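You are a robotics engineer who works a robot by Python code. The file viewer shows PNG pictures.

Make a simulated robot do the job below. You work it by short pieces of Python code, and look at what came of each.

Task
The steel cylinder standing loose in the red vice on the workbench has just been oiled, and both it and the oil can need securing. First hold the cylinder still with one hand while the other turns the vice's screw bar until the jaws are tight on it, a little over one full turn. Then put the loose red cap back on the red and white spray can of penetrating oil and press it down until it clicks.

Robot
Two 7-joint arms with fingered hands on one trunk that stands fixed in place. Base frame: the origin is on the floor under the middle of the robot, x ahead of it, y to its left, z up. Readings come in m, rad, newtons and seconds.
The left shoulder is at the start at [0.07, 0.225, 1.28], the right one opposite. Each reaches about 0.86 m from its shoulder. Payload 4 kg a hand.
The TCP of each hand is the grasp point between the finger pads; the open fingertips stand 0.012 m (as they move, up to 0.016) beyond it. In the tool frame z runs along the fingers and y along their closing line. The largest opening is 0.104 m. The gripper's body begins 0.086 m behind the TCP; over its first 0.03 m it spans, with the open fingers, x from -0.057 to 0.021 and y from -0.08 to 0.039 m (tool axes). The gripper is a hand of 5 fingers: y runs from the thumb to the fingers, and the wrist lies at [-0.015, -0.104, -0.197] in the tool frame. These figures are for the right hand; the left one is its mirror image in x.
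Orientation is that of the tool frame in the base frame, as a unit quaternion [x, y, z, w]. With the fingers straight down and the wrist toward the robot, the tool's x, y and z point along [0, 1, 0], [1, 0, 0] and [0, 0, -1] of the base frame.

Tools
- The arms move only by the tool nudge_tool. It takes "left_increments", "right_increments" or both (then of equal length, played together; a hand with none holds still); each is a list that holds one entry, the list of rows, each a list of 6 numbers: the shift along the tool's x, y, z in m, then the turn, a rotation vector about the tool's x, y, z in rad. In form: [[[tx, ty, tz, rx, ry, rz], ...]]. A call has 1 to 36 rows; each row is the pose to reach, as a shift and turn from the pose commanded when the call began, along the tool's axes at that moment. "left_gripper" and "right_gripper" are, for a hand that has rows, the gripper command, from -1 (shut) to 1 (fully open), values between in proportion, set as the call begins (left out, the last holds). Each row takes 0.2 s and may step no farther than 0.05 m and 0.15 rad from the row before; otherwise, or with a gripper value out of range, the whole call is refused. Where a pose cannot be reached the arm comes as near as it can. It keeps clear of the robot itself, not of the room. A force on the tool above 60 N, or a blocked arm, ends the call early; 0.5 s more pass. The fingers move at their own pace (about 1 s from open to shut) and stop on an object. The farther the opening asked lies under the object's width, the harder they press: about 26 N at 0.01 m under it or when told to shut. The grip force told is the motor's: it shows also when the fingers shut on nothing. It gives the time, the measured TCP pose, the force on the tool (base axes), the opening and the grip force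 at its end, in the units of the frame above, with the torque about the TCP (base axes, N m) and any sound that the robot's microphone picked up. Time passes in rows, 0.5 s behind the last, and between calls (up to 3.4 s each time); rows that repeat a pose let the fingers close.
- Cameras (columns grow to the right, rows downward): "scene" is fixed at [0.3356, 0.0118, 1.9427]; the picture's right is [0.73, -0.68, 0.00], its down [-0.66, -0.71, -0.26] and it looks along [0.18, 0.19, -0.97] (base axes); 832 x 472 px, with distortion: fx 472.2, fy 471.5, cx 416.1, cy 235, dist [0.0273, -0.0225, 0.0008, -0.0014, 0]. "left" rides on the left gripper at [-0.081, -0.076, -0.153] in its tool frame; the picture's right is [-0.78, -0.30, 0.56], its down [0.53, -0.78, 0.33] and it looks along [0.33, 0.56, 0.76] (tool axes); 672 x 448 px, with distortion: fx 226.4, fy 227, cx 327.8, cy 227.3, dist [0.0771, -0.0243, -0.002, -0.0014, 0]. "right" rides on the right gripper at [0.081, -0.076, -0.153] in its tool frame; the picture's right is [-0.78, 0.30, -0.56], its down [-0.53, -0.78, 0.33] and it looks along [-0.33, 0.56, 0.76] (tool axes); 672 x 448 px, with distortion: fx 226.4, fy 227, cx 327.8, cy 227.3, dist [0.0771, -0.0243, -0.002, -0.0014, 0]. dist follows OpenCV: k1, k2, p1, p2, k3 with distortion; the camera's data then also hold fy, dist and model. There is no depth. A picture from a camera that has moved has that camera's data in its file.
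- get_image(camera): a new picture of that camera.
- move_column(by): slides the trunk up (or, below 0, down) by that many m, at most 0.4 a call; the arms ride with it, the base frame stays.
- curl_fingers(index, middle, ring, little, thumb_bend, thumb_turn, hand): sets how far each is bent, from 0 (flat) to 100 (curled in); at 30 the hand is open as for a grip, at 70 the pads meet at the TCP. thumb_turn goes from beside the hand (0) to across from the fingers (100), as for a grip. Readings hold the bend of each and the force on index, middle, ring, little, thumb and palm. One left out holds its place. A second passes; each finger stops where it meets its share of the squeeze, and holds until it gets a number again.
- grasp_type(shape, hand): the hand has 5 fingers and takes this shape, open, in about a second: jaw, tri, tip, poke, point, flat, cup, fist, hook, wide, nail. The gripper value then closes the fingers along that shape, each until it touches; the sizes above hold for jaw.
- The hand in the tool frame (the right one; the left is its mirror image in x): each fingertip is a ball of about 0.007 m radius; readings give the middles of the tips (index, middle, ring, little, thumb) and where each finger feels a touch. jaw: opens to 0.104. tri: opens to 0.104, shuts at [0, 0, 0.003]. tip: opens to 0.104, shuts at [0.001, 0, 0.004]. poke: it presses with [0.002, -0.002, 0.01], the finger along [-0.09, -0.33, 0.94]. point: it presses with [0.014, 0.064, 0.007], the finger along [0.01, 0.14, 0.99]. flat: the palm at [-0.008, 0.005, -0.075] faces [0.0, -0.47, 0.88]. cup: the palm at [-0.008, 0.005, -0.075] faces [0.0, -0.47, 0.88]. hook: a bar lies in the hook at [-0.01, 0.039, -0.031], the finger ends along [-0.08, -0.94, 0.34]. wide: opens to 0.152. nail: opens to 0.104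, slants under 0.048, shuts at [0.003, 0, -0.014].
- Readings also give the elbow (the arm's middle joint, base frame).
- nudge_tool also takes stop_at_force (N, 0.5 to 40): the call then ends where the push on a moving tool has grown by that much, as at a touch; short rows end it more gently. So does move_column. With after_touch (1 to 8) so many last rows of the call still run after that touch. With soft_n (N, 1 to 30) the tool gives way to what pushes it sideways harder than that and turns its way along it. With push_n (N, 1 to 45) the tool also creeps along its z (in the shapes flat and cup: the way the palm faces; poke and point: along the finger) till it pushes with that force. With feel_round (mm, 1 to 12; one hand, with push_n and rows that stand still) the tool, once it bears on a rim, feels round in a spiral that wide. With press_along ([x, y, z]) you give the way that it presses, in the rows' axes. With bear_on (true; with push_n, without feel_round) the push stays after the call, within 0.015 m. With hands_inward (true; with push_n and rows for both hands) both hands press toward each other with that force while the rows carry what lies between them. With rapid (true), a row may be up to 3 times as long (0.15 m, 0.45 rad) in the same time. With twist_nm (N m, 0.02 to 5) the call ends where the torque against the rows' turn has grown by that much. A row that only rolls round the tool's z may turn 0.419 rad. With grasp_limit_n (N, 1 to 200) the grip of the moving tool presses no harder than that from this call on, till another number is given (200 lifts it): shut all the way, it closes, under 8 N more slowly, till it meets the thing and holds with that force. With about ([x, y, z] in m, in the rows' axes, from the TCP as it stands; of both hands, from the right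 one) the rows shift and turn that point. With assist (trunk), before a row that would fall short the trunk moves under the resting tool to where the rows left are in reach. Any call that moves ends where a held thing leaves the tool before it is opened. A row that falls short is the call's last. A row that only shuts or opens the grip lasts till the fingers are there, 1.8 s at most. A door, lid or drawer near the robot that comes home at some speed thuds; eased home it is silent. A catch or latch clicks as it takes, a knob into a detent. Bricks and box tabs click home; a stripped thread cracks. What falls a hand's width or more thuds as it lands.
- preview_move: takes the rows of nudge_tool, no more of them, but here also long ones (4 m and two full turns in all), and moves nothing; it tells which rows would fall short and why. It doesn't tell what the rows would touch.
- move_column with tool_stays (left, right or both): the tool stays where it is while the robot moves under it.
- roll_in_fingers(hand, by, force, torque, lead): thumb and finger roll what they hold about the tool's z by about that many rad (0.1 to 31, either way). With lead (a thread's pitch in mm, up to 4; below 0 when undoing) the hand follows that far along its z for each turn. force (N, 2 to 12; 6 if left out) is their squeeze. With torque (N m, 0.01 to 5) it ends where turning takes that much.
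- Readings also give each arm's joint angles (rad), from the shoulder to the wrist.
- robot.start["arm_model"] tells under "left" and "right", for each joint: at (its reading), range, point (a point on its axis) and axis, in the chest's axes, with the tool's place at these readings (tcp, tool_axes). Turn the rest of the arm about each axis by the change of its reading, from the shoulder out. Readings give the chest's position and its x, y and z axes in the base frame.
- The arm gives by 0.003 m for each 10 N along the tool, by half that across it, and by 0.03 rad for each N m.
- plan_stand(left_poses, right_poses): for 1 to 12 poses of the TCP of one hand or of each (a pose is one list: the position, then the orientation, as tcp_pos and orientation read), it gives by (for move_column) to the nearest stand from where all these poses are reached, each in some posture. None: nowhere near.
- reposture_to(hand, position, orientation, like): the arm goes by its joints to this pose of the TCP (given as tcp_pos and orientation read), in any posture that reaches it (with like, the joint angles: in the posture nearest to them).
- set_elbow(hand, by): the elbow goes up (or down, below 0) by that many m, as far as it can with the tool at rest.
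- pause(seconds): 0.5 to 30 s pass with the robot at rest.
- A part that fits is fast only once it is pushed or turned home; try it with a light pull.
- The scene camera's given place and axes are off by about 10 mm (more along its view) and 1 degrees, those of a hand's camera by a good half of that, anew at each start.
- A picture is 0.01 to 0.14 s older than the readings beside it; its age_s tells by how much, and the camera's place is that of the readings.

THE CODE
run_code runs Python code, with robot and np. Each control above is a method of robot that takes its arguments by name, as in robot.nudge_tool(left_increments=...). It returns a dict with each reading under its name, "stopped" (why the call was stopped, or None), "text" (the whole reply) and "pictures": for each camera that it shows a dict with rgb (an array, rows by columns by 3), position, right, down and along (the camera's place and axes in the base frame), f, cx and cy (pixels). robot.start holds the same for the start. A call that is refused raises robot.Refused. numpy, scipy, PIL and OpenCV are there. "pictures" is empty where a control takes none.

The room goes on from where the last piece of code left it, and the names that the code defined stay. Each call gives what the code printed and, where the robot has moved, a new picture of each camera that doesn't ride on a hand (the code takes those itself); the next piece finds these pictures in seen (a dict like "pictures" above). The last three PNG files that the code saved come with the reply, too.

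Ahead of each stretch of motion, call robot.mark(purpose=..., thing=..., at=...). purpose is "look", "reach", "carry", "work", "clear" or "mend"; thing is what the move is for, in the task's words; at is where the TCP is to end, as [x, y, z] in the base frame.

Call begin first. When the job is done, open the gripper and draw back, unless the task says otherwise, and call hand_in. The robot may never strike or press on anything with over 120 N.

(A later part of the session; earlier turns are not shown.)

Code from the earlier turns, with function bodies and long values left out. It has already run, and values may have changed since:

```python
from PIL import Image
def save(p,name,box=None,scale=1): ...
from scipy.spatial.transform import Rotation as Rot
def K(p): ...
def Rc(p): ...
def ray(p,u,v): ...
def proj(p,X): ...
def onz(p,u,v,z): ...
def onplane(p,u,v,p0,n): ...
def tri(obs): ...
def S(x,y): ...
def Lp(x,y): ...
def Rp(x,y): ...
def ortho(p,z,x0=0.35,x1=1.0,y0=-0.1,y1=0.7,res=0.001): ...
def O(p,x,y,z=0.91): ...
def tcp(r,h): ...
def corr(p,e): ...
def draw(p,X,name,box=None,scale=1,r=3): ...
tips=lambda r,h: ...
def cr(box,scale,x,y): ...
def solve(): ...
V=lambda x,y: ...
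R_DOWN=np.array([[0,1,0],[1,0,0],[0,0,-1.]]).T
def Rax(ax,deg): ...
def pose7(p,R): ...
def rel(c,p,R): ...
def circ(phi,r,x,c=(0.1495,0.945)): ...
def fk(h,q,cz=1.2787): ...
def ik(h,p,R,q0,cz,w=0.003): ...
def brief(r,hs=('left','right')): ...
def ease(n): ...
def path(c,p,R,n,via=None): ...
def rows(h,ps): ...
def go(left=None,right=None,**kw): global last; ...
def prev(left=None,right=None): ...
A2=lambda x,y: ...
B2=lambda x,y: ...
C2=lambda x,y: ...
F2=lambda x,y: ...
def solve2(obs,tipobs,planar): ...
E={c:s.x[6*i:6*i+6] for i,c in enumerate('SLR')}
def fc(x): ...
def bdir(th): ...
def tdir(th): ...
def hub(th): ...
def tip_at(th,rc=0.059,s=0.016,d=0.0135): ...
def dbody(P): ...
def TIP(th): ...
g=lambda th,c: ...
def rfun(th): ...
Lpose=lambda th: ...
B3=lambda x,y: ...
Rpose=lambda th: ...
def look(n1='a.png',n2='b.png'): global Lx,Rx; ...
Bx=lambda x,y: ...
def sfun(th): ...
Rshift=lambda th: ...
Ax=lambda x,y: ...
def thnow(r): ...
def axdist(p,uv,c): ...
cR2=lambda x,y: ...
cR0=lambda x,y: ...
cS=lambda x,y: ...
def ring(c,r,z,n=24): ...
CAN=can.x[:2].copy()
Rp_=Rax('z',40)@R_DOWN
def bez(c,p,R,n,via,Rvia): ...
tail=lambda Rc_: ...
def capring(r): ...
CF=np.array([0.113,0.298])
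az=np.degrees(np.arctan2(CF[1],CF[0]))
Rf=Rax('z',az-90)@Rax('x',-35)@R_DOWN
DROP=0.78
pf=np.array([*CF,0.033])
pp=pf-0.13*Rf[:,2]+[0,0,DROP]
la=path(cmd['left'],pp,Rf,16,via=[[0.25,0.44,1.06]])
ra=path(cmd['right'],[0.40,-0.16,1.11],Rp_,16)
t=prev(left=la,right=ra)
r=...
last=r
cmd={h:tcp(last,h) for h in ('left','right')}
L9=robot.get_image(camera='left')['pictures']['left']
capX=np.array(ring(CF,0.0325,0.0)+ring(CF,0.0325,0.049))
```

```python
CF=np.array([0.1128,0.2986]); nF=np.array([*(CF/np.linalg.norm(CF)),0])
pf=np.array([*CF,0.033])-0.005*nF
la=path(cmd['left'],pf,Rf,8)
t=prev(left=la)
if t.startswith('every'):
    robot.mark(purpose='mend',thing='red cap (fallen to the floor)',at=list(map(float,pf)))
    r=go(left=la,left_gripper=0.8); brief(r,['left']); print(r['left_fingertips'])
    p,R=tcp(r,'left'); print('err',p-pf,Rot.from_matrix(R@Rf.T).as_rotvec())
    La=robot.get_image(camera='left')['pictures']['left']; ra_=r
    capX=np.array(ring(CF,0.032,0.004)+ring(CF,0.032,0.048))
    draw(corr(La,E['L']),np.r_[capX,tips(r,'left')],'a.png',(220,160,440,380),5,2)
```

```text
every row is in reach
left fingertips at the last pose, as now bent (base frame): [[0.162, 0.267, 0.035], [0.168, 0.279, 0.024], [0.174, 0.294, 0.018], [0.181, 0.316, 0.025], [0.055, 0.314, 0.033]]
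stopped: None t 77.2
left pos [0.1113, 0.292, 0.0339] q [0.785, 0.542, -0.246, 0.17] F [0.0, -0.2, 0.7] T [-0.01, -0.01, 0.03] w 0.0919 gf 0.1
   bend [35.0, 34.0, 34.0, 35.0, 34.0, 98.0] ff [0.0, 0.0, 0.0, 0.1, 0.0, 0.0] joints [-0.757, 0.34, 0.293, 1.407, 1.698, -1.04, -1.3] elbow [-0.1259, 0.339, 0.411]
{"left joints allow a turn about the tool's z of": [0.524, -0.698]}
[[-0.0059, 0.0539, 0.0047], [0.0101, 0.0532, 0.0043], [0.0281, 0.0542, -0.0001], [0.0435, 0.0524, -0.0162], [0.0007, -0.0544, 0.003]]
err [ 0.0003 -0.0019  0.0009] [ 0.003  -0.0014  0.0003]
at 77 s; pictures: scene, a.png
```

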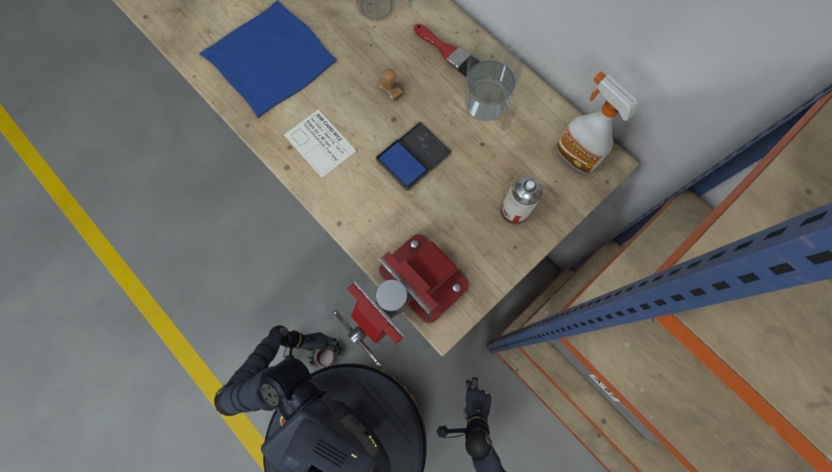

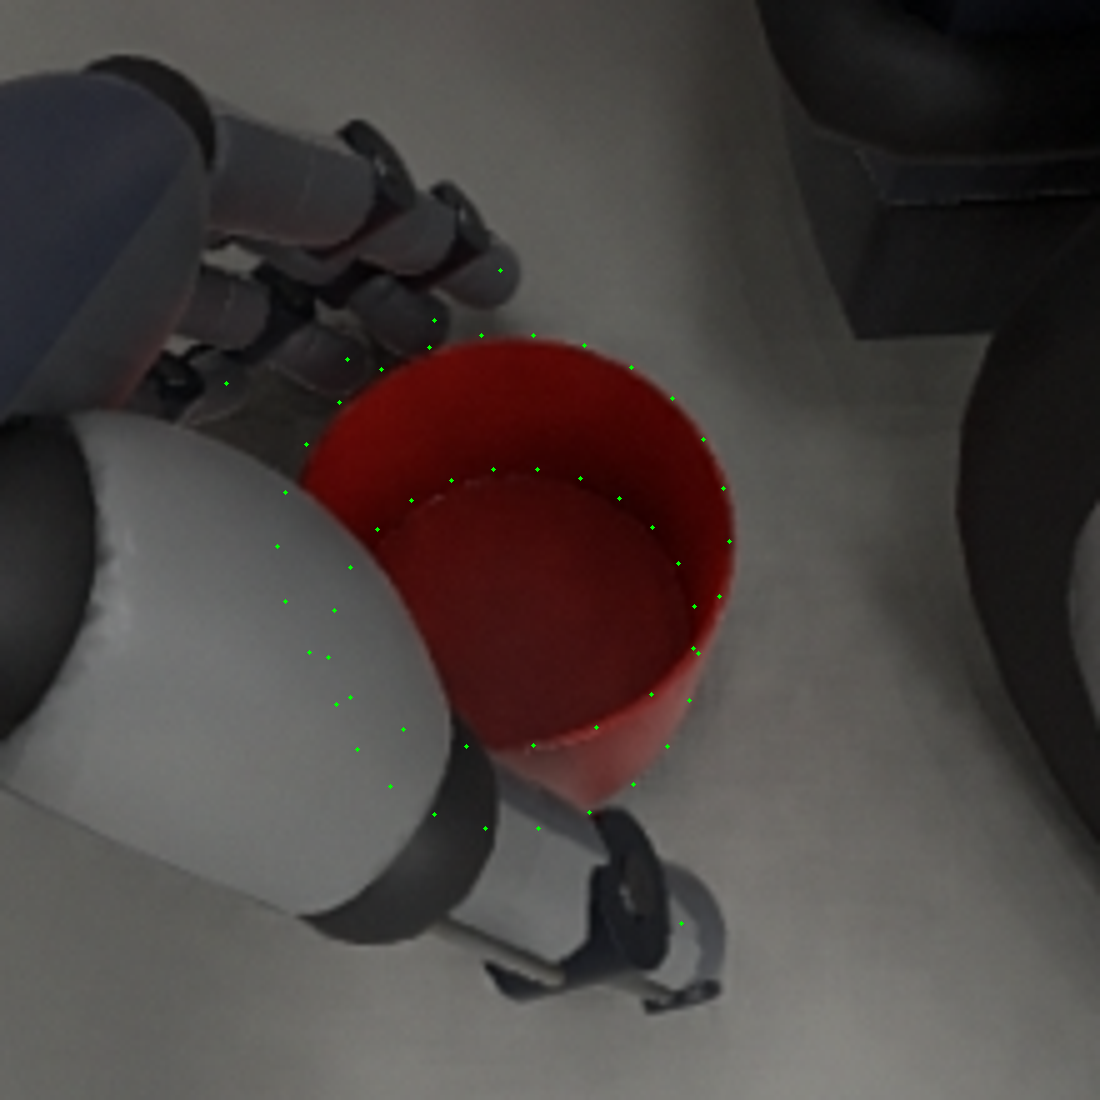

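```python
robot.mark(purpose='mend',thing='red cap (fallen to the floor)',at=list(map(float,pf)))
r=go(left=[cmd['left']]*3,left_gripper=0.0,grasp_limit_n=4); brief(r,['left']); print(r['left_fingertips'])
Lb=robot.get_image(camera='left')['pictures']['left']; rb_=r
draw(corr(Lb,E['L']),np.r_[capX,tips(r,'left')],'a.png',(220,160,440,380),5,2)
```

```text
stopped: None t 78.6
left pos [0.1113, 0.2924, 0.0341] q [0.785, 0.542, -0.246, 0.17] F [-0.2, 0.3, -0.3] T [-0.01, 0.02, -0.03] w 0.0602 gf 4.4
   bend [48.0, 47.0, 51.0, 52.0, 46.0, 100.0] ff [2.1, 1.4, 0.5, 0.0, 3.7, 0.1] joints [-0.757, 0.34, 0.293, 1.408, 1.698, -1.04, -1.299] elbow [-0.1259, 0.339, 0.411]
{'left_mean force': [0.1, -0.03, 0.11], 'left_touch': [[-0.0047, 0.0302, 0.0032], [0.0095, 0.0306, 0.0045], [0.0246, 0.0268, 0.0021], None, [0.0007, -0.0332, 0.003]], 'right_mean force': [-0.06, 0.06, -0.11], "left joints allow a turn about the tool's z of": [1.222, -1.047]}
[[-0.0057, 0.0355, 0.0039], [0.0107, 0.0383, 0.0038], [0.0283, 0.0325, 0.0004], [0.0417, 0.0329, -0.0118], [-0.0005, -0.0388, 0.0021]]
at 79 s; pictures: scene, a.png
```

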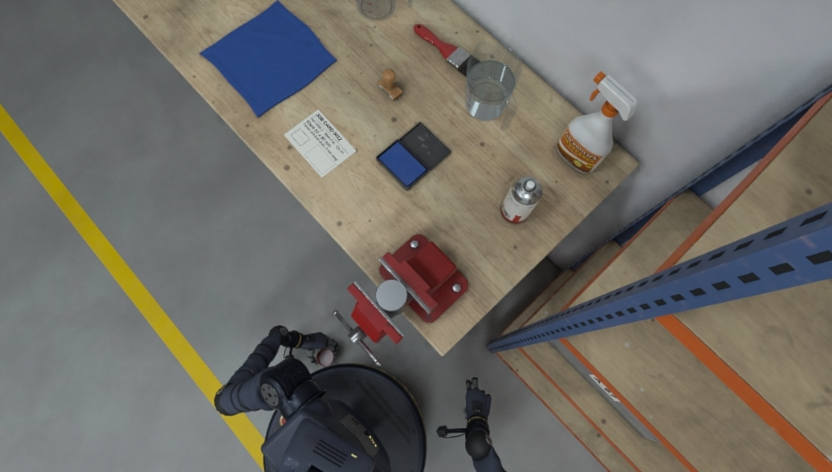

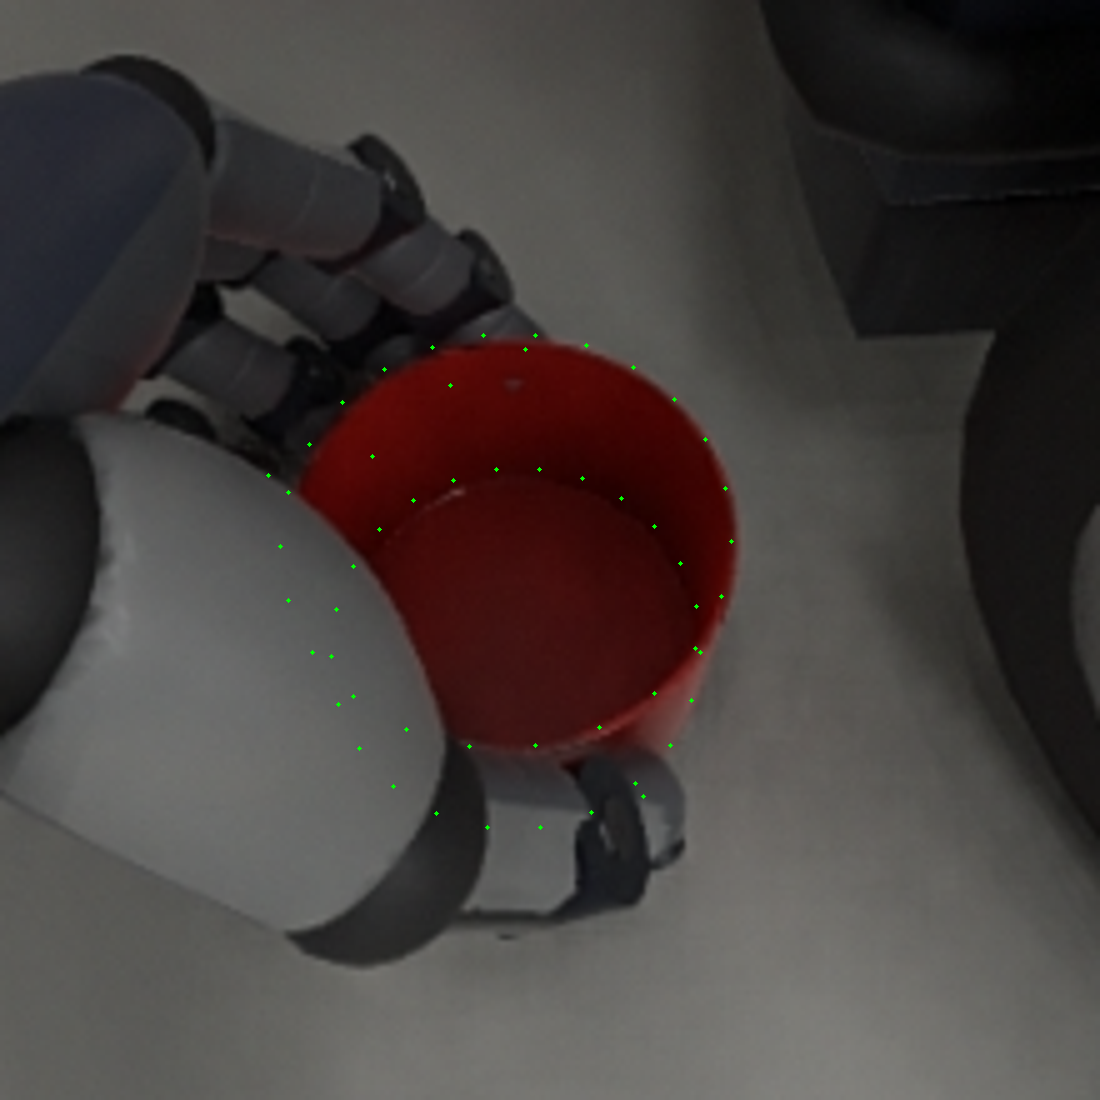

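```python
def redmask(p):
    a=np.asarray(p['rgb']).astype(float); return ((a[...,0]>1.7*a[...,1])&(a[...,0]>1.7*a[...,2])&(a[...,0]>30))
def capstat(p):
    m=redmask(p)[180:380,240:440]; ys,xs=np.nonzero(m); return (m.sum(),round(xs.mean()+240,2),round(ys.mean()+180,2),xs.max()+240,ys.min()+180)
print('on floor',capstat(Lb))
robot.mark(purpose='mend',thing='red cap (fallen to the floor)',at=list(map(float,pf+[0,0,0.015])))
r=go(left=path(cmd['left'],pf+[0,0,0.015]+0.004*nF,Rf,3)); print(r['stopped'],r['time'],r['left_grip_width'],r['left_finger forces'],r['left_bend'])
Lc=robot.get_image(camera='left')['pictures']['left']; print('lifted',capstat(Lc))
r=robot.pause(seconds=3); last=r; print(r['time'],r['left_grip_width'],r['left_finger forces'],r['left_bend'],r.get('left_touch'),r['left_mean force'] if 'left_mean force' in r else r['left_wrist_force'])
Ld=robot.get_image(camera='left')['pictures']['left']; print('after',capstat(Ld))
W=np.hstack([np.asarray(p['rgb'])[190:350,250:400] for p in (Lb,Lc,Ld)]); Image.fromarray(np.clip(W*1.6,0,255).astype(np.uint8)).resize((1575,560),Image.BICUBIC).save('a.png')
```

```text
on floor (np.int64(5264), np.float64(326.47), np.float64(267.03), np.int64(366), np.int64(228))
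None 79.5 0.0602 [2.1, 1.4, 0.6, 0.0, 3.8, 0.0] [48.0, 47.0, 52.0, 52.0, 46.0, 100.0]
lifted (np.int64(5293), np.float64(326.76), np.float64(267.56), np.int64(366), np.int64(228))
82.5 0.0602 [1.9, 1.3, 0.6, 0.0, 3.8, 0.1] [48.0, 47.0, 52.0, 52.0, 46.0, 100.0] [[-0.0047, 0.0298, 0.0032], [0.0097, 0.0315, 0.0043], [0.025, 0.0265, 0.0019], None, [0.0009, -0.0333, 0.0037]] [0.12, 0.15, -0.08]
after (np.int64(5289), np.float64(326.54), np.float64(267.78), np.int64(366), np.int64(228))
at 83 s; pictures: scene, a.png
```

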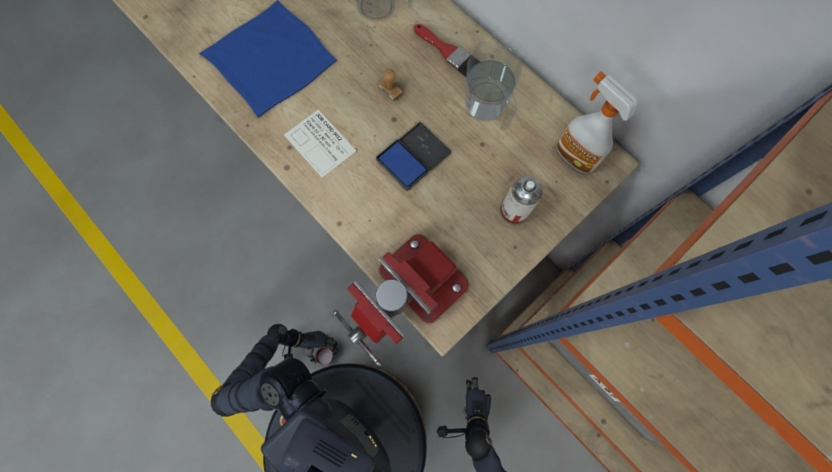

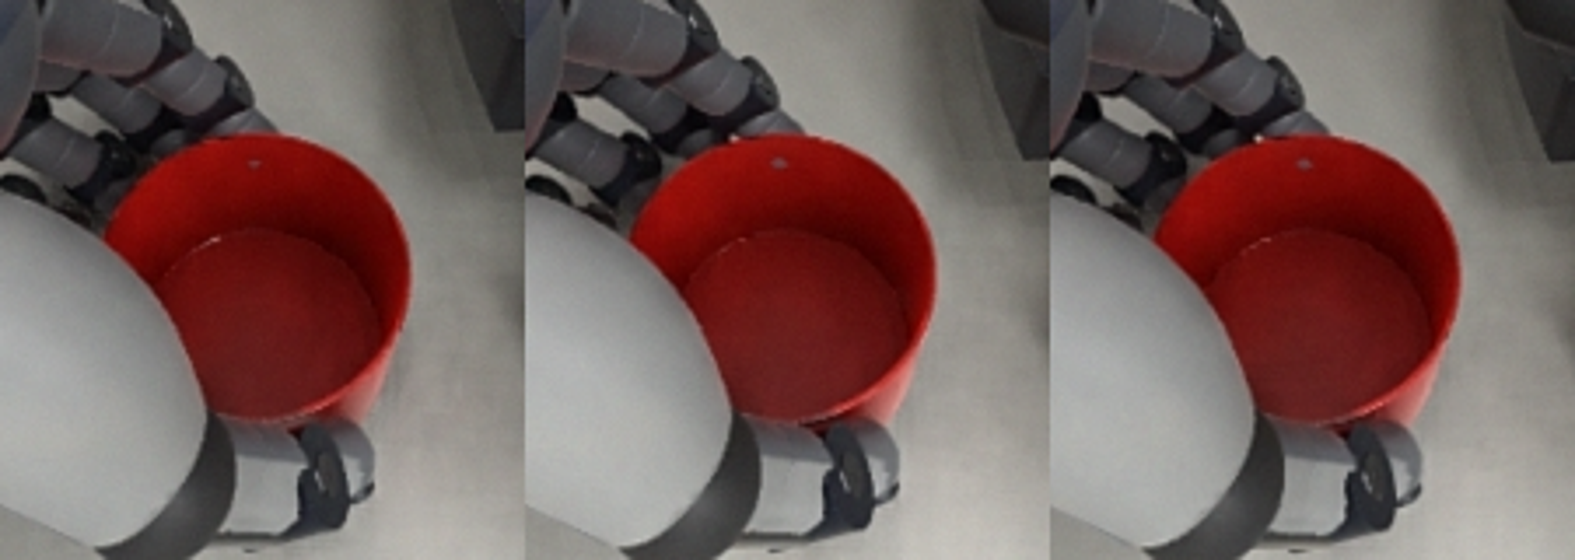

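```python
pg_,Rg_=tcp(rb_,'left')
cT=Rg_.T@(np.array([0.1124,0.2978,0.024])-pg_); oT=Rg_.T@np.array([0,0,1.]); print('cap in tool',cT,oT)
G=np.array([0.52,0.42,0.899+0.032])
def RH(psi,roll): return Rax('z',psi)@Rax('x',roll)@R_DOWN
qs=np.array([-0.909,0.518,0.483,1.644,1.81,-1.141,-1.079])
np.set_printoptions(precision=2,suppress=True,linewidth=160)
for czz in (1.33,1.40):
  for psi in (-10,-30):
    q=qs; print('chest',czz,'psi',psi)
    seq=[(np.array([0.2,0.42,czz-0.42]),RH(-20,-20)),(np.array([0.35,0.44,1.02]),RH(psi,15)),(G+[0,0,0.06],RH(psi,55)),(G,RH(psi,55)),(G,RH(psi,20)),(G,RH(psi,-15)),(G,RH(psi,-50)),(G+[0.03,-0.03,0.12],RH(psi-10,-20)),(np.array([0.65,0.26,1.12]),RH(-45,15)),(np.array([*CAN,1.1]),RH(-55,40)),(np.array([*CAN,1.05]),RH(-55,40))]
    for i,(p_,R_) in enumerate(seq):
        q,e=ik('left',p_,R_,q,czz)
        if i in (3,6,10): print('  ',i,q,round(e,4),fk('left',q,czz)[2][3])
np.set_printoptions(precision=4,suppress=True,linewidth=160)
```

```text
cap in tool [ 0.0102 -0.0009  0.0052] [-0.5708  0.0002 -0.8211]
chest 1.33 psi -10
   3 [-0.01  0.35 -0.11  1.81 -0.51 -1.04 -0.16] 0.0 [0.09 0.34 1.02]
   6 [ 0.39  0.7   0.09  0.85  1.65 -1.41 -0.54] 0.0002 [0.18 0.44 1.11]
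   10 [ 1.05  0.37 -1.04  1.25  0.55 -0.89 -0.35] 0.0 [0.35 0.33 1.18]
chest 1.33 psi -30
   3 [-0.15  0.35  0.09  1.88 -0.08 -0.72 -0.68] 0.0 [0.04 0.34 1.02]
   6 [ 0.87  0.67 -0.26  0.23  1.6  -1.68 -0.98] 0.0085 [0.28 0.43 1.17]
   10 [ 1.08  0.39 -1.1   1.25  0.57 -0.87 -0.32] 0.0 [0.35 0.33 1.19]
chest 1.4 psi -10
   3 [-0.02  0.3  -0.12  1.6  -0.66 -0.87 -0.01] 0.0 [0.08 0.32 1.08]
   6 [ 0.57  0.6   0.17  0.42  1.46 -1.43 -0.85] 0.001 [0.23 0.41 1.18]
   10 [ 0.91  0.3  -0.95  1.13  0.43 -0.77 -0.42] 0.0 [0.33 0.31 1.21]
chest 1.4 psi -30
   3 [-0.14  0.25  0.11  1.67 -0.15 -0.5  -0.71] 0.0 [0.04 0.31 1.08]
   6 [ 0.8   0.61 -0.05  0.16  1.4  -1.58 -1.09] 0.0347 [0.28 0.41 1.23]
   10 [ 0.93  0.31 -0.99  1.13  0.45 -0.76 -0.39] 0.0 [0.33 0.31 1.22]
at 83 s; pictures: none, as the robot has not moved
```

```python
robot.mark(purpose='mend',thing='red cap',at=[0.15,0.39,0.89])
r=go(left=path(cmd['left'],[0.15,0.39,0.20],Rf,9,via=[[0.118,0.31,0.10]])); print(r['stopped'],r['left_finger forces'],r['left_bend'])
Le=robot.get_image(camera='left')['pictures']['left']; print(capstat(Le))
ok=lambda r: not r['stopped'] and r['left_finger forces'][4]>2
if ok(r):
    r=robot.move_column(by=0.345); print(r['stopped'],r['left_finger forces'],r['left_bend'])
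    Lf=robot.get_image(camera='left')['pictures']['left']; print(capstat(Lf))
    if ok(r):
        r=robot.move_column(by=0.345)
last=r; brief(r); print(r['chest position'])
cmd={h:tcp(last,h) for h in ('left','right')}
Lg=robot.get_image(camera='left')['pictures']['left']; print(capstat(Lg))
W=np.hstack([np.asarray(p['rgb'])[190:350,250:400] for p in (Ld,Le,Lg)]); Image.fromarray(np.clip(W*1.3,0,255).astype(np.uint8)).resize((1575,560),Image.BICUBIC).save('a.png')
```

```text
None [2.0, 1.3, 0.6, 0.0, 3.6, 0.1] [48.0, 47.0, 52.0, 52.0, 46.0, 100.0]
(np.int64(5239), np.float64(326.83), np.float64(267.66), np.int64(366), np.int64(228))
None [1.8, 1.3, 0.7, 0.0, 3.7, 0.0] [48.0, 47.0, 52.0, 52.0, 46.0, 100.0]
(np.int64(5303), np.float64(326.96), np.float64(268.09), np.int64(366), np.int64(228))
stopped: None t 94.4
left pos [0.1506, 0.3893, 0.8898] q [0.784, 0.542, -0.249, 0.172] F [0.6, 1.0, -1.1] T [-0.02, -0.01, 0.0] w 0.0604 gf 3.7
   bend [48.0, 47.0, 52.0, 52.0, 46.0, 100.0] ff [1.8, 1.3, 0.6, 0.0, 3.8, 0.1] joints [-0.93, 0.496, 0.681, 1.77, 1.775, -1.307, -0.929] elbow [-0.1487, 0.3943, 1.1549]
right pos [0.3989, -0.1607, 1.02] q [0.422, 0.906, 0.001, 0.001] F [0.1, 0.0, -0.7] T [-0.01, -0.01, 0.01] w 0.089 gf 0.0
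   bend [36.0, 36.0, 95.0, 96.0, 35.0, 98.0] ff [0.0, 0.1, 0.1, 0.0, 0.1, 0.0] joints [1.288, 1.152, -1.754, 2.342, -2.414, 0.82, -2.374] elbow [0.2154, -0.5186, 1.295]
{'left_touch': [[-0.0051, 0.0302, 0.0036], [0.0096, 0.0313, 0.0039], [0.025, 0.0277, 0.0016], None, [0.001, -0.0329, 0.003]]}
[0.0008, -0.0001, 1.3407]
(np.int64(5541), np.float64(328.3), np.float64(264.97), np.int64(412), np.int64(180))
at 94 s; pictures: scene, a.png
```

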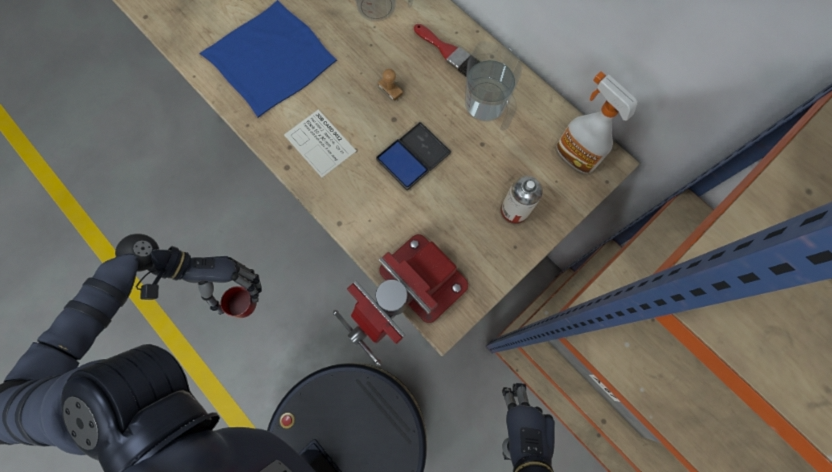

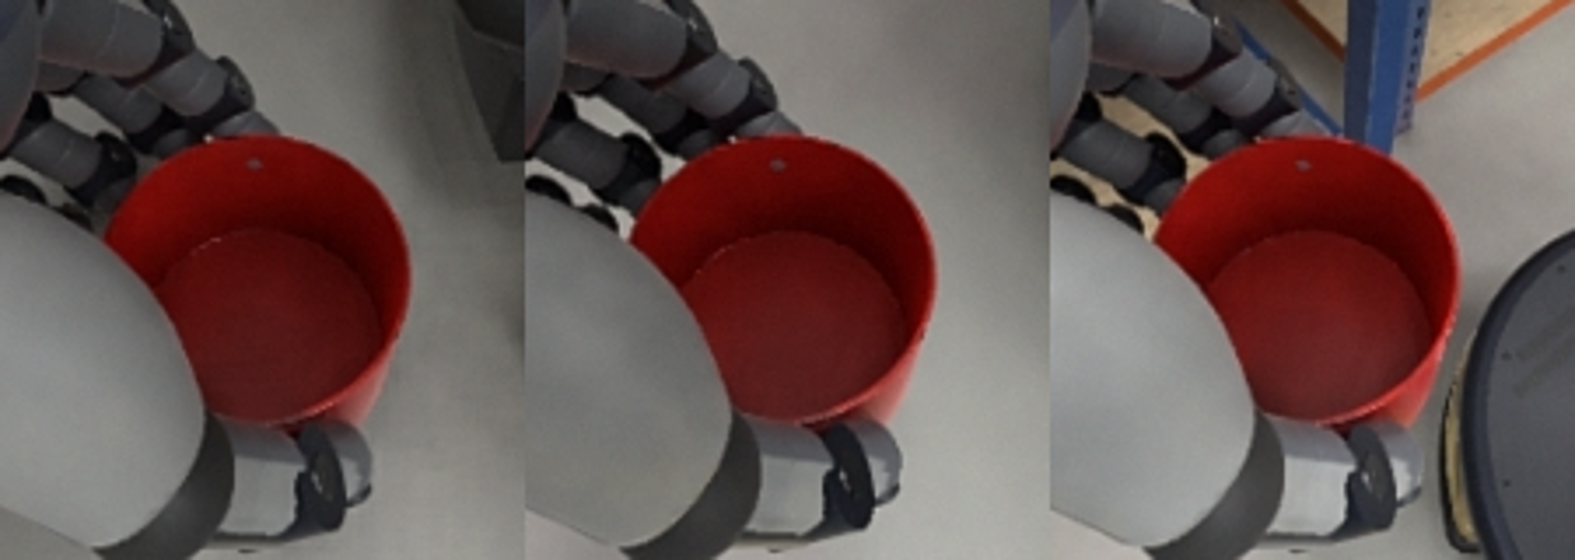

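```python
PSI=-6
G=np.array([0.52,0.445,0.899+0.032])
RA=RH(PSI,55); RB=RH(PSI,-50)
pA=G-RA@cT
print('axis at A',RA@oT,'pA',pA)
la=path(cmd['left'],pA+[0,0,0.012],RA,20,via=[[0.20,0.44,1.08],[0.50,0.47,1.06]])
def boxd(P,lo,hi): return np.linalg.norm(np.maximum(0,np.maximum(np.array(lo)-P,P-np.array(hi))))
def clear(ps):
    out={}
    for n,t in dict(cam=[-.081,-.076,-.153],wrist=[.015,-.104,-.197],idx=[-.006,.06,0],little=[.045,.05,-.02],thumb=[0,-.05,0]).items():
        P=[p+R@np.array(t) for p,R in ps]
        out[n]=(round(min(boxd(x,[0.40,0,0.8],[1.1,1.5,0.9]) for x in P),3),round(min(boxd(x,[0.28,0.07,0.9],[0.55,0.235,1.045]) for x in P),3))
    print('bench, vice clearance',out)
clear(la)
regrip=[(G+[0,0,0.003],RH(PSI,a)) for a in (35,10,-15,-35,-50)]
t=prev(left=la+regrip)
if t.startswith('every'):
    robot.mark(purpose='mend',thing='red cap',at=list(map(float,pA)))
    r=go(left=la); brief(r,['left'])
    p,R=tcp(r,'left'); print('cap centre',p+R@cT,'axis',R@oT)
    Lh=robot.get_image(camera='left')['pictures']['left']; rh=r; save(Lh,'a.png',None,2); print(capstat(Lh))
```

```text
axis at A [-0.1043 -0.9945  0.0033] pA [0.5198 0.4348 0.9256]
bench, vice clearance {'cam': (np.float64(0.059), np.float64(0.037)), 'wrist': (np.float64(0.163), np.float64(0.061)), 'idx': (np.float64(0.033), np.float64(0.15)), 'little': (np.float64(0.086), np.float64(0.196)), 'thumb': (np.float64(0.038), np.float64(0.205))}
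every row is in reach
left fingertips at the last pose, as now bent (base frame): [[0.554, 0.434, 0.938], [0.557, 0.445, 0.925], [0.554, 0.459, 0.915], [0.557, 0.477, 0.912], [0.481, 0.447, 0.934]]
stopped: None t 98.8
left pos [0.5199, 0.434, 0.9403] q [0.658, 0.595, 0.344, -0.307] F [1.2, -0.3, 0.4] T [-0.04, 0.01, 0.01] w 0.06 gf 3.9
   bend [48.0, 47.0, 52.0, 52.0, 46.0, 100.0] ff [1.9, 1.3, 0.5, 0.1, 3.5, 0.0] joints [0.072, 0.59, -0.34, 1.778, -0.456, -1.199, 0.134] elbow [0.1054, 0.4051, 1.0632]
{'left_touch': [[-0.0044, 0.0297, 0.0033], [0.0105, 0.0308, 0.0041], [0.025, 0.0263, 0.0022], None, [0.0009, -0.0328, 0.0023]], "left joints allow a turn about the tool's z of": [3.84, -2.967]}
cap centre [0.52   0.4442 0.9457] axis [-0.1029 -0.9947  0.0047]
(np.int64(4377), np.float64(326.56), np.float64(268.15), np.int64(366), np.int64(180))
at 99 s; pictures: scene, a.png
```

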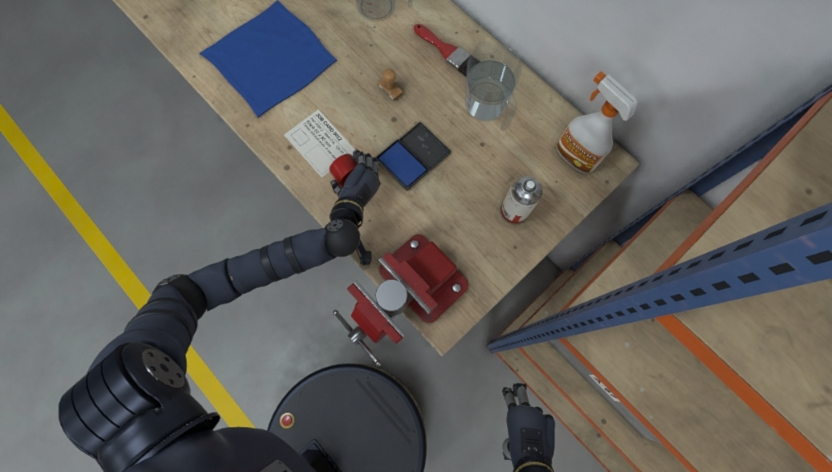

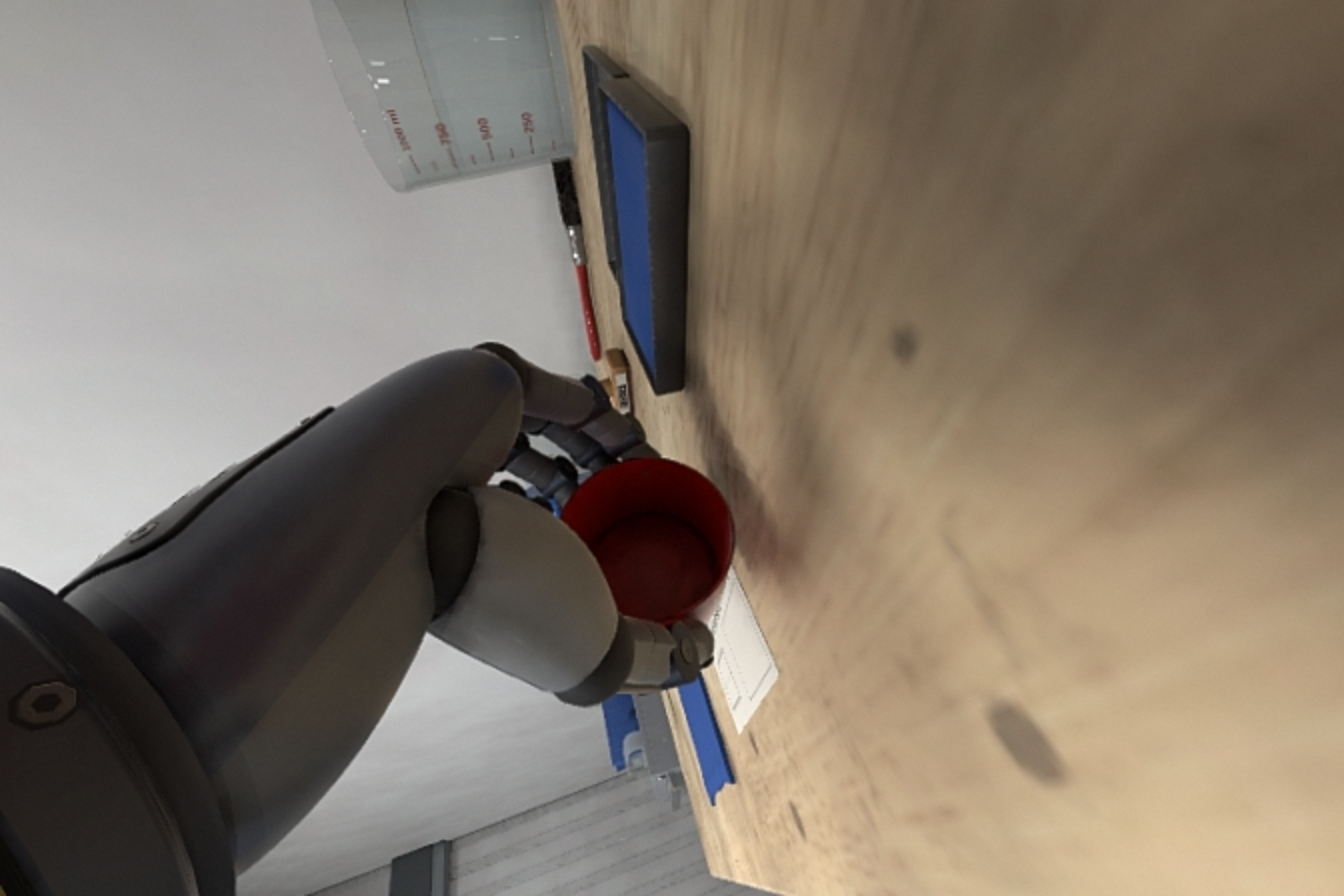

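```python
cmd['left']=tcp(last,'left'); p,R=cmd['left']
robot.mark(purpose='mend',thing='red cap',at=list(map(float,pA)))
r=go(left=[(p-[0,0,d],R) for d in (0.004,0.008,0.011,0.013,0.0145,0.0155)],stop_at_force=2); brief(r,['left'])
p,R=tcp(r,'left'); print('cap centre',p+R@cT,'axis',R@oT)
Li=robot.get_image(camera='left')['pictures']['left']; ri=r
def capmodel(c,o,R_=0.032,H=0.048):
    o=o/np.linalg.norm(o); u=np.cross(o,[1,0,0.1]); u/=np.linalg.norm(u); v=np.cross(o,u)
    return np.array([c+h*o+R_*(np.cos(a)*u+np.sin(a)*v) for h in (H/2,-H/2+0.004) for a in np.linspace(0,2*np.pi,24,endpoint=False)])
draw(corr(Li,E['L']),capmodel(p+R@cT,R@oT),'a.png',(220,160,440,380),5,2)
```

```text
stopped: stopped in row 5 (left hand): the force on the tool changed by as much as was asked; the commanded pose now lies on the row's line, as far along as the tool got t 100.3
left pos [0.5201, 0.4343, 0.9287] q [0.659, 0.594, 0.344, -0.307] F [-0.2, 0.5, 1.4] T [0.01, 0.0, -0.03] w 0.0606 gf 4.2
   bend [48.0, 47.0, 52.0, 52.0, 46.0, 100.0] ff [1.9, 1.4, 0.8, 0.1, 3.4, 0.0] joints [0.068, 0.579, -0.346, 1.751, -0.473, -1.176, 0.15] elbow [0.1096, 0.4007, 1.0643]
{'left_touch': [[-0.0052, 0.0298, 0.0032], [0.0101, 0.0317, 0.0044], [0.0257, 0.0261, 0.0028], None, [0.0013, -0.0334, 0.004]], "left joints allow a turn about the tool's z of": [3.84, -2.793], 'stopped in row 5 (left hand)': "the force on the tool changed by as much as was asked; the commanded pose now lies on the row's line, as far along as the tool got"}
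cap centre [0.5203 0.4445 0.9341] axis [-0.1053 -0.9944  0.0047]
at 100 s; pictures: scene, a.png
```

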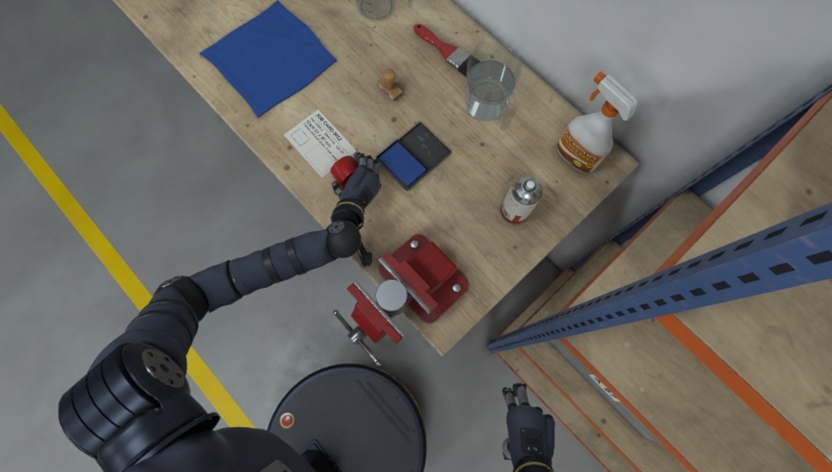

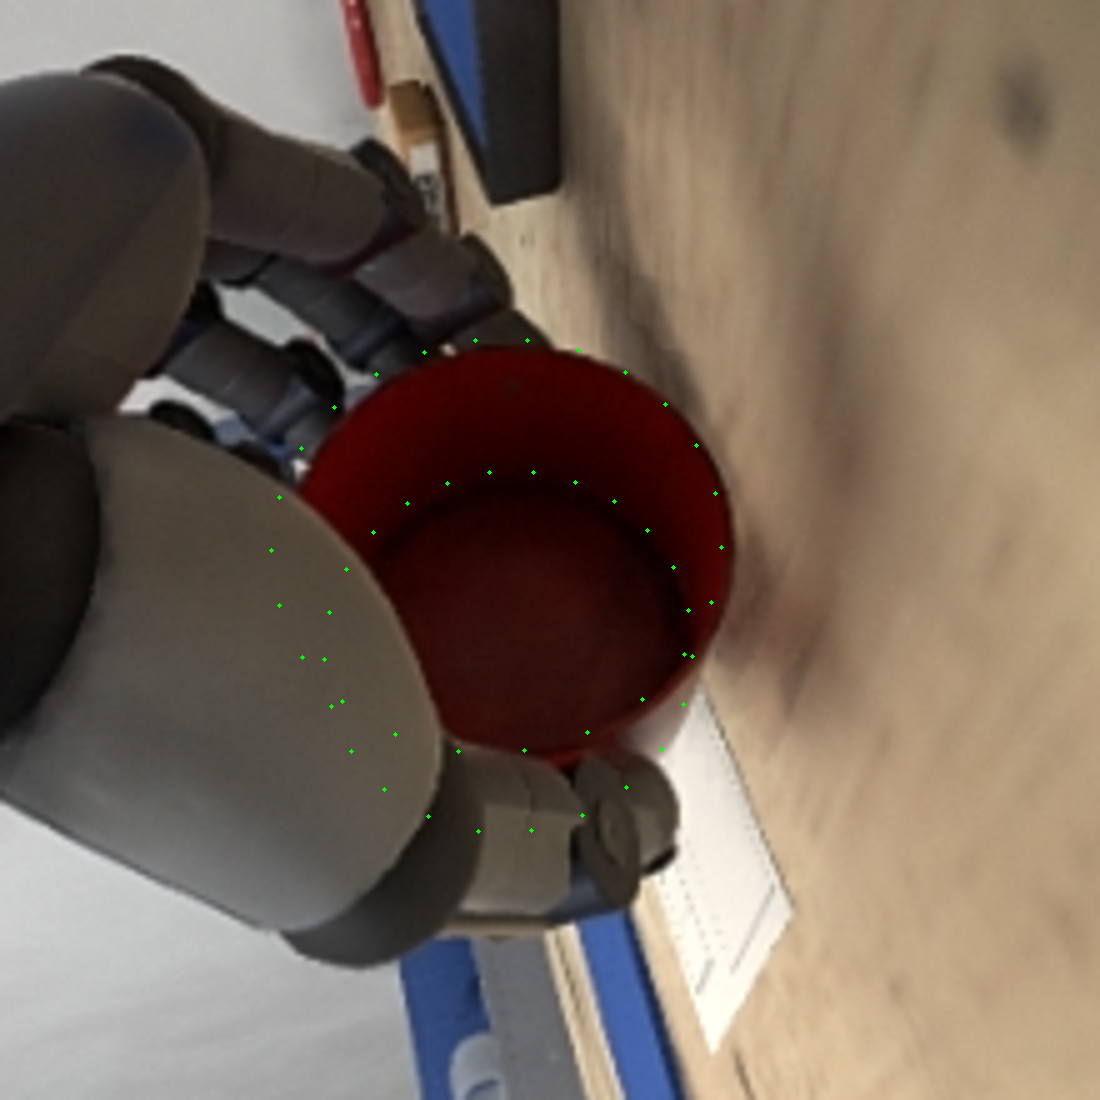

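```python
cmd['left']=tcp(last,'left')
Gc=np.array([0.519,0.4445,0.932]); oB=Rax('z',PSI)@np.array([0,-1.,0])
pB=Gc+0.002*oB+[0,0,0.0065]+0.0005*RB[:,1]
la=[cmd['left']]+path(cmd['left'],pB,RB,18)
t=prev(left=la)
if t.startswith('every'):
    robot.mark(purpose='mend',thing='red cap',at=list(map(float,pB)))
    r=go(left=la,left_gripper=0.6); brief(r,['left']); print(r['left_fingertips'])
    p,R=tcp(r,'left'); print('err',p-pB,Rot.from_matrix(R@RB.T).as_rotvec())
    Lj=robot.get_image(camera='left')['pictures']['left']; rj=r
    Sj=robot.get_image(camera='scene')['pictures']['scene']
    draw(corr(Lj,E['L']),np.r_[capmodel(Gc,oB),tips(r,'left')],'a.png',(220,160,440,380),5,2)
    draw(corr(Sj,E['S']),np.r_[capmodel(Gc,oB),tips(r,'left')],'b.png',(290,110,400,220),8,2)
```

```text
every row is in reach
left fingertips at the last pose, as now bent (base frame): [[0.553, 0.432, 0.941], [0.556, 0.443, 0.928], [0.553, 0.457, 0.918], [0.555, 0.475, 0.915], [0.48, 0.444, 0.937]]
stopped: None t 105.2
left pos [0.5182, 0.4425, 0.9385] q [0.675, 0.607, -0.313, 0.279] F [-0.1, -0.1, -0.4] T [-0.06, -0.04, -0.02] w 0.0837 gf 0.1
   bend [38.0, 39.0, 38.0, 40.0, 37.0, 99.0] ff [0.0, 0.0, 0.0, 0.0, 0.0, 0.1] joints [0.375, 0.698, 0.176, 0.834, 1.595, -1.412, -0.529] elbow [0.1814, 0.4388, 1.1132]
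{"left joints allow a turn about the tool's z of": [0.349, -2.269]}
[[-0.0067, 0.0472, 0.0032], [0.0114, 0.0485, 0.0039], [0.0277, 0.0491, 0.0003], [0.0423, 0.0477, -0.0143], [0.0002, -0.05, 0.0024]]
err [-0.0011  0.      0.    ] [ 0.0076  0.0025 -0.0028]
at 105 s; pictures: scene, a.png, b.png
```

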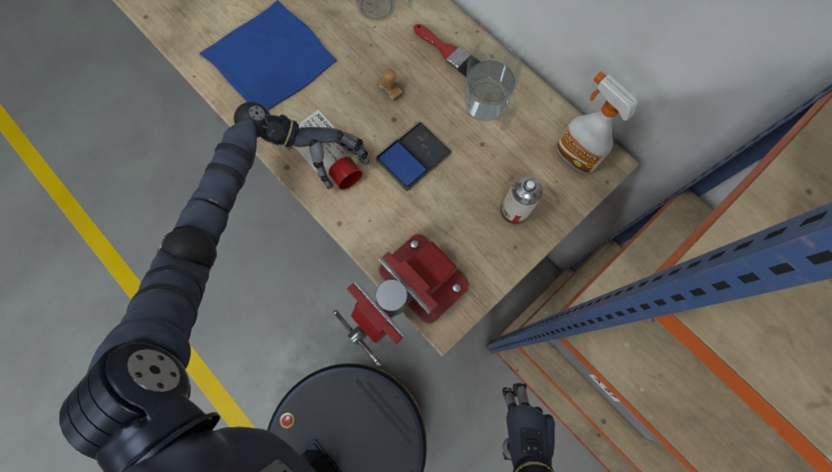

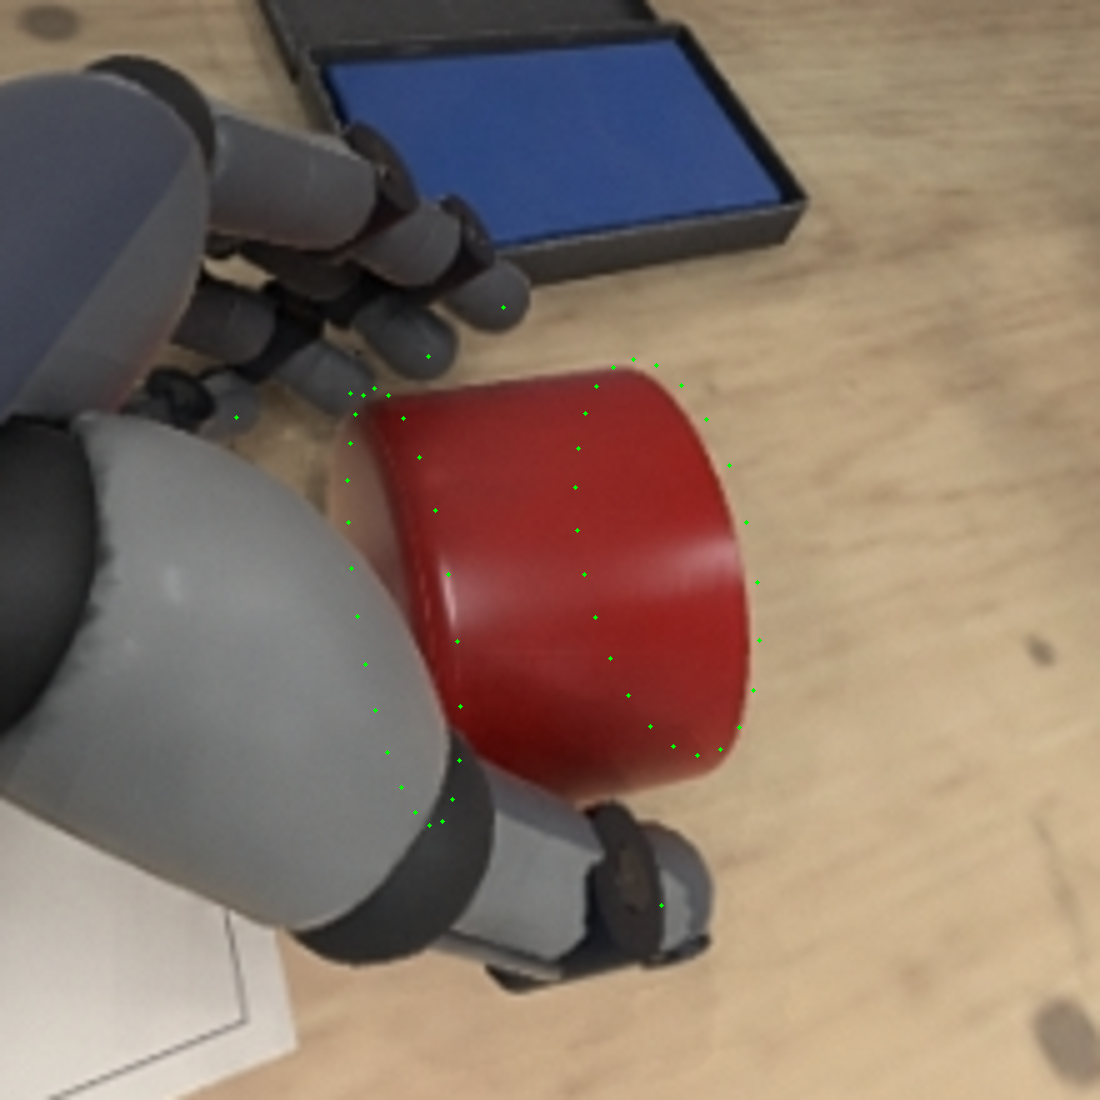

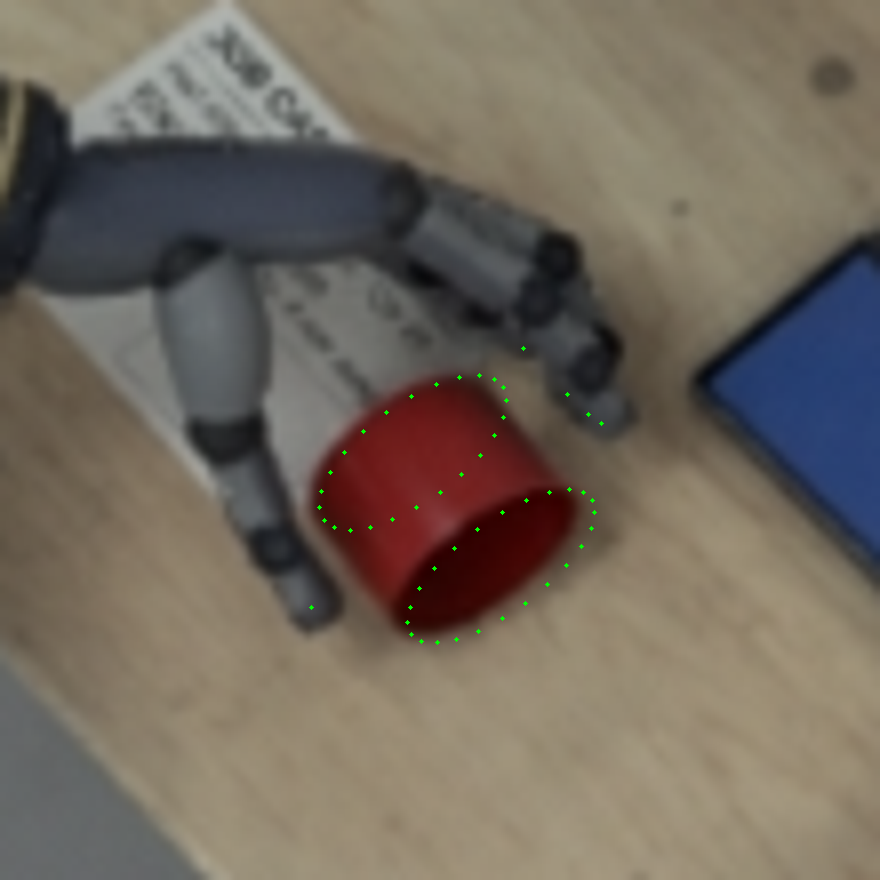

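```python
cmd['left']=tcp(last,'left'); p,R=cmd['left']
pB2=p+np.array([-0.0012,0.001,0])
robot.mark(purpose='mend',thing='red cap',at=list(map(float,pB2)))
r=go(left=[(pB2,R)]*5,left_gripper=0.0,grasp_limit_n=4); brief(r,['left']); print(r['left_fingertips'])
Lk=robot.get_image(camera='left')['pictures']['left']; rk=r
Sk=robot.get_image(camera='scene')['pictures']['scene']
save(Lk,'a.png',(220,160,440,380),5); save(Sk,'b.png',(290,110,400,220),8)
```

```text
stopped: None t 106.6
left pos [0.5176, 0.4446, 0.9386] q [0.674, 0.608, -0.313, 0.279] F [-0.9, -0.4, 0.0] T [-0.01, -0.03, -0.04] w 0.0612 gf 4.0
   bend [48.0, 48.0, 50.0, 52.0, 45.0, 99.0] ff [1.4, 1.2, 0.8, 0.0, 3.5, 0.1] joints [0.374, 0.702, 0.178, 0.834, 1.595, -1.412, -0.532] elbow [0.1801, 0.4372, 1.1124]
{'left_mean force': [0.01, -0.1, 0.01], 'left_touch': [[-0.0058, 0.0302, 0.0049], [0.0099, 0.0299, 0.0031], [0.0251, 0.0286, -0.002], None, [0.0016, -0.0339, 0.0039]], 'right_mean force': [-0.24, -0.4, -0.27], "left joints allow a turn about the tool's z of": [0.349, -2.269]}
[[-0.0067, 0.0355, 0.0038], [0.0108, 0.0366, 0.004], [0.0281, 0.0329, -0.0007], [0.0431, 0.0327, -0.0122], [0.0001, -0.0399, 0.0036]]
at 107 s; pictures: scene, a.png, b.png
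```

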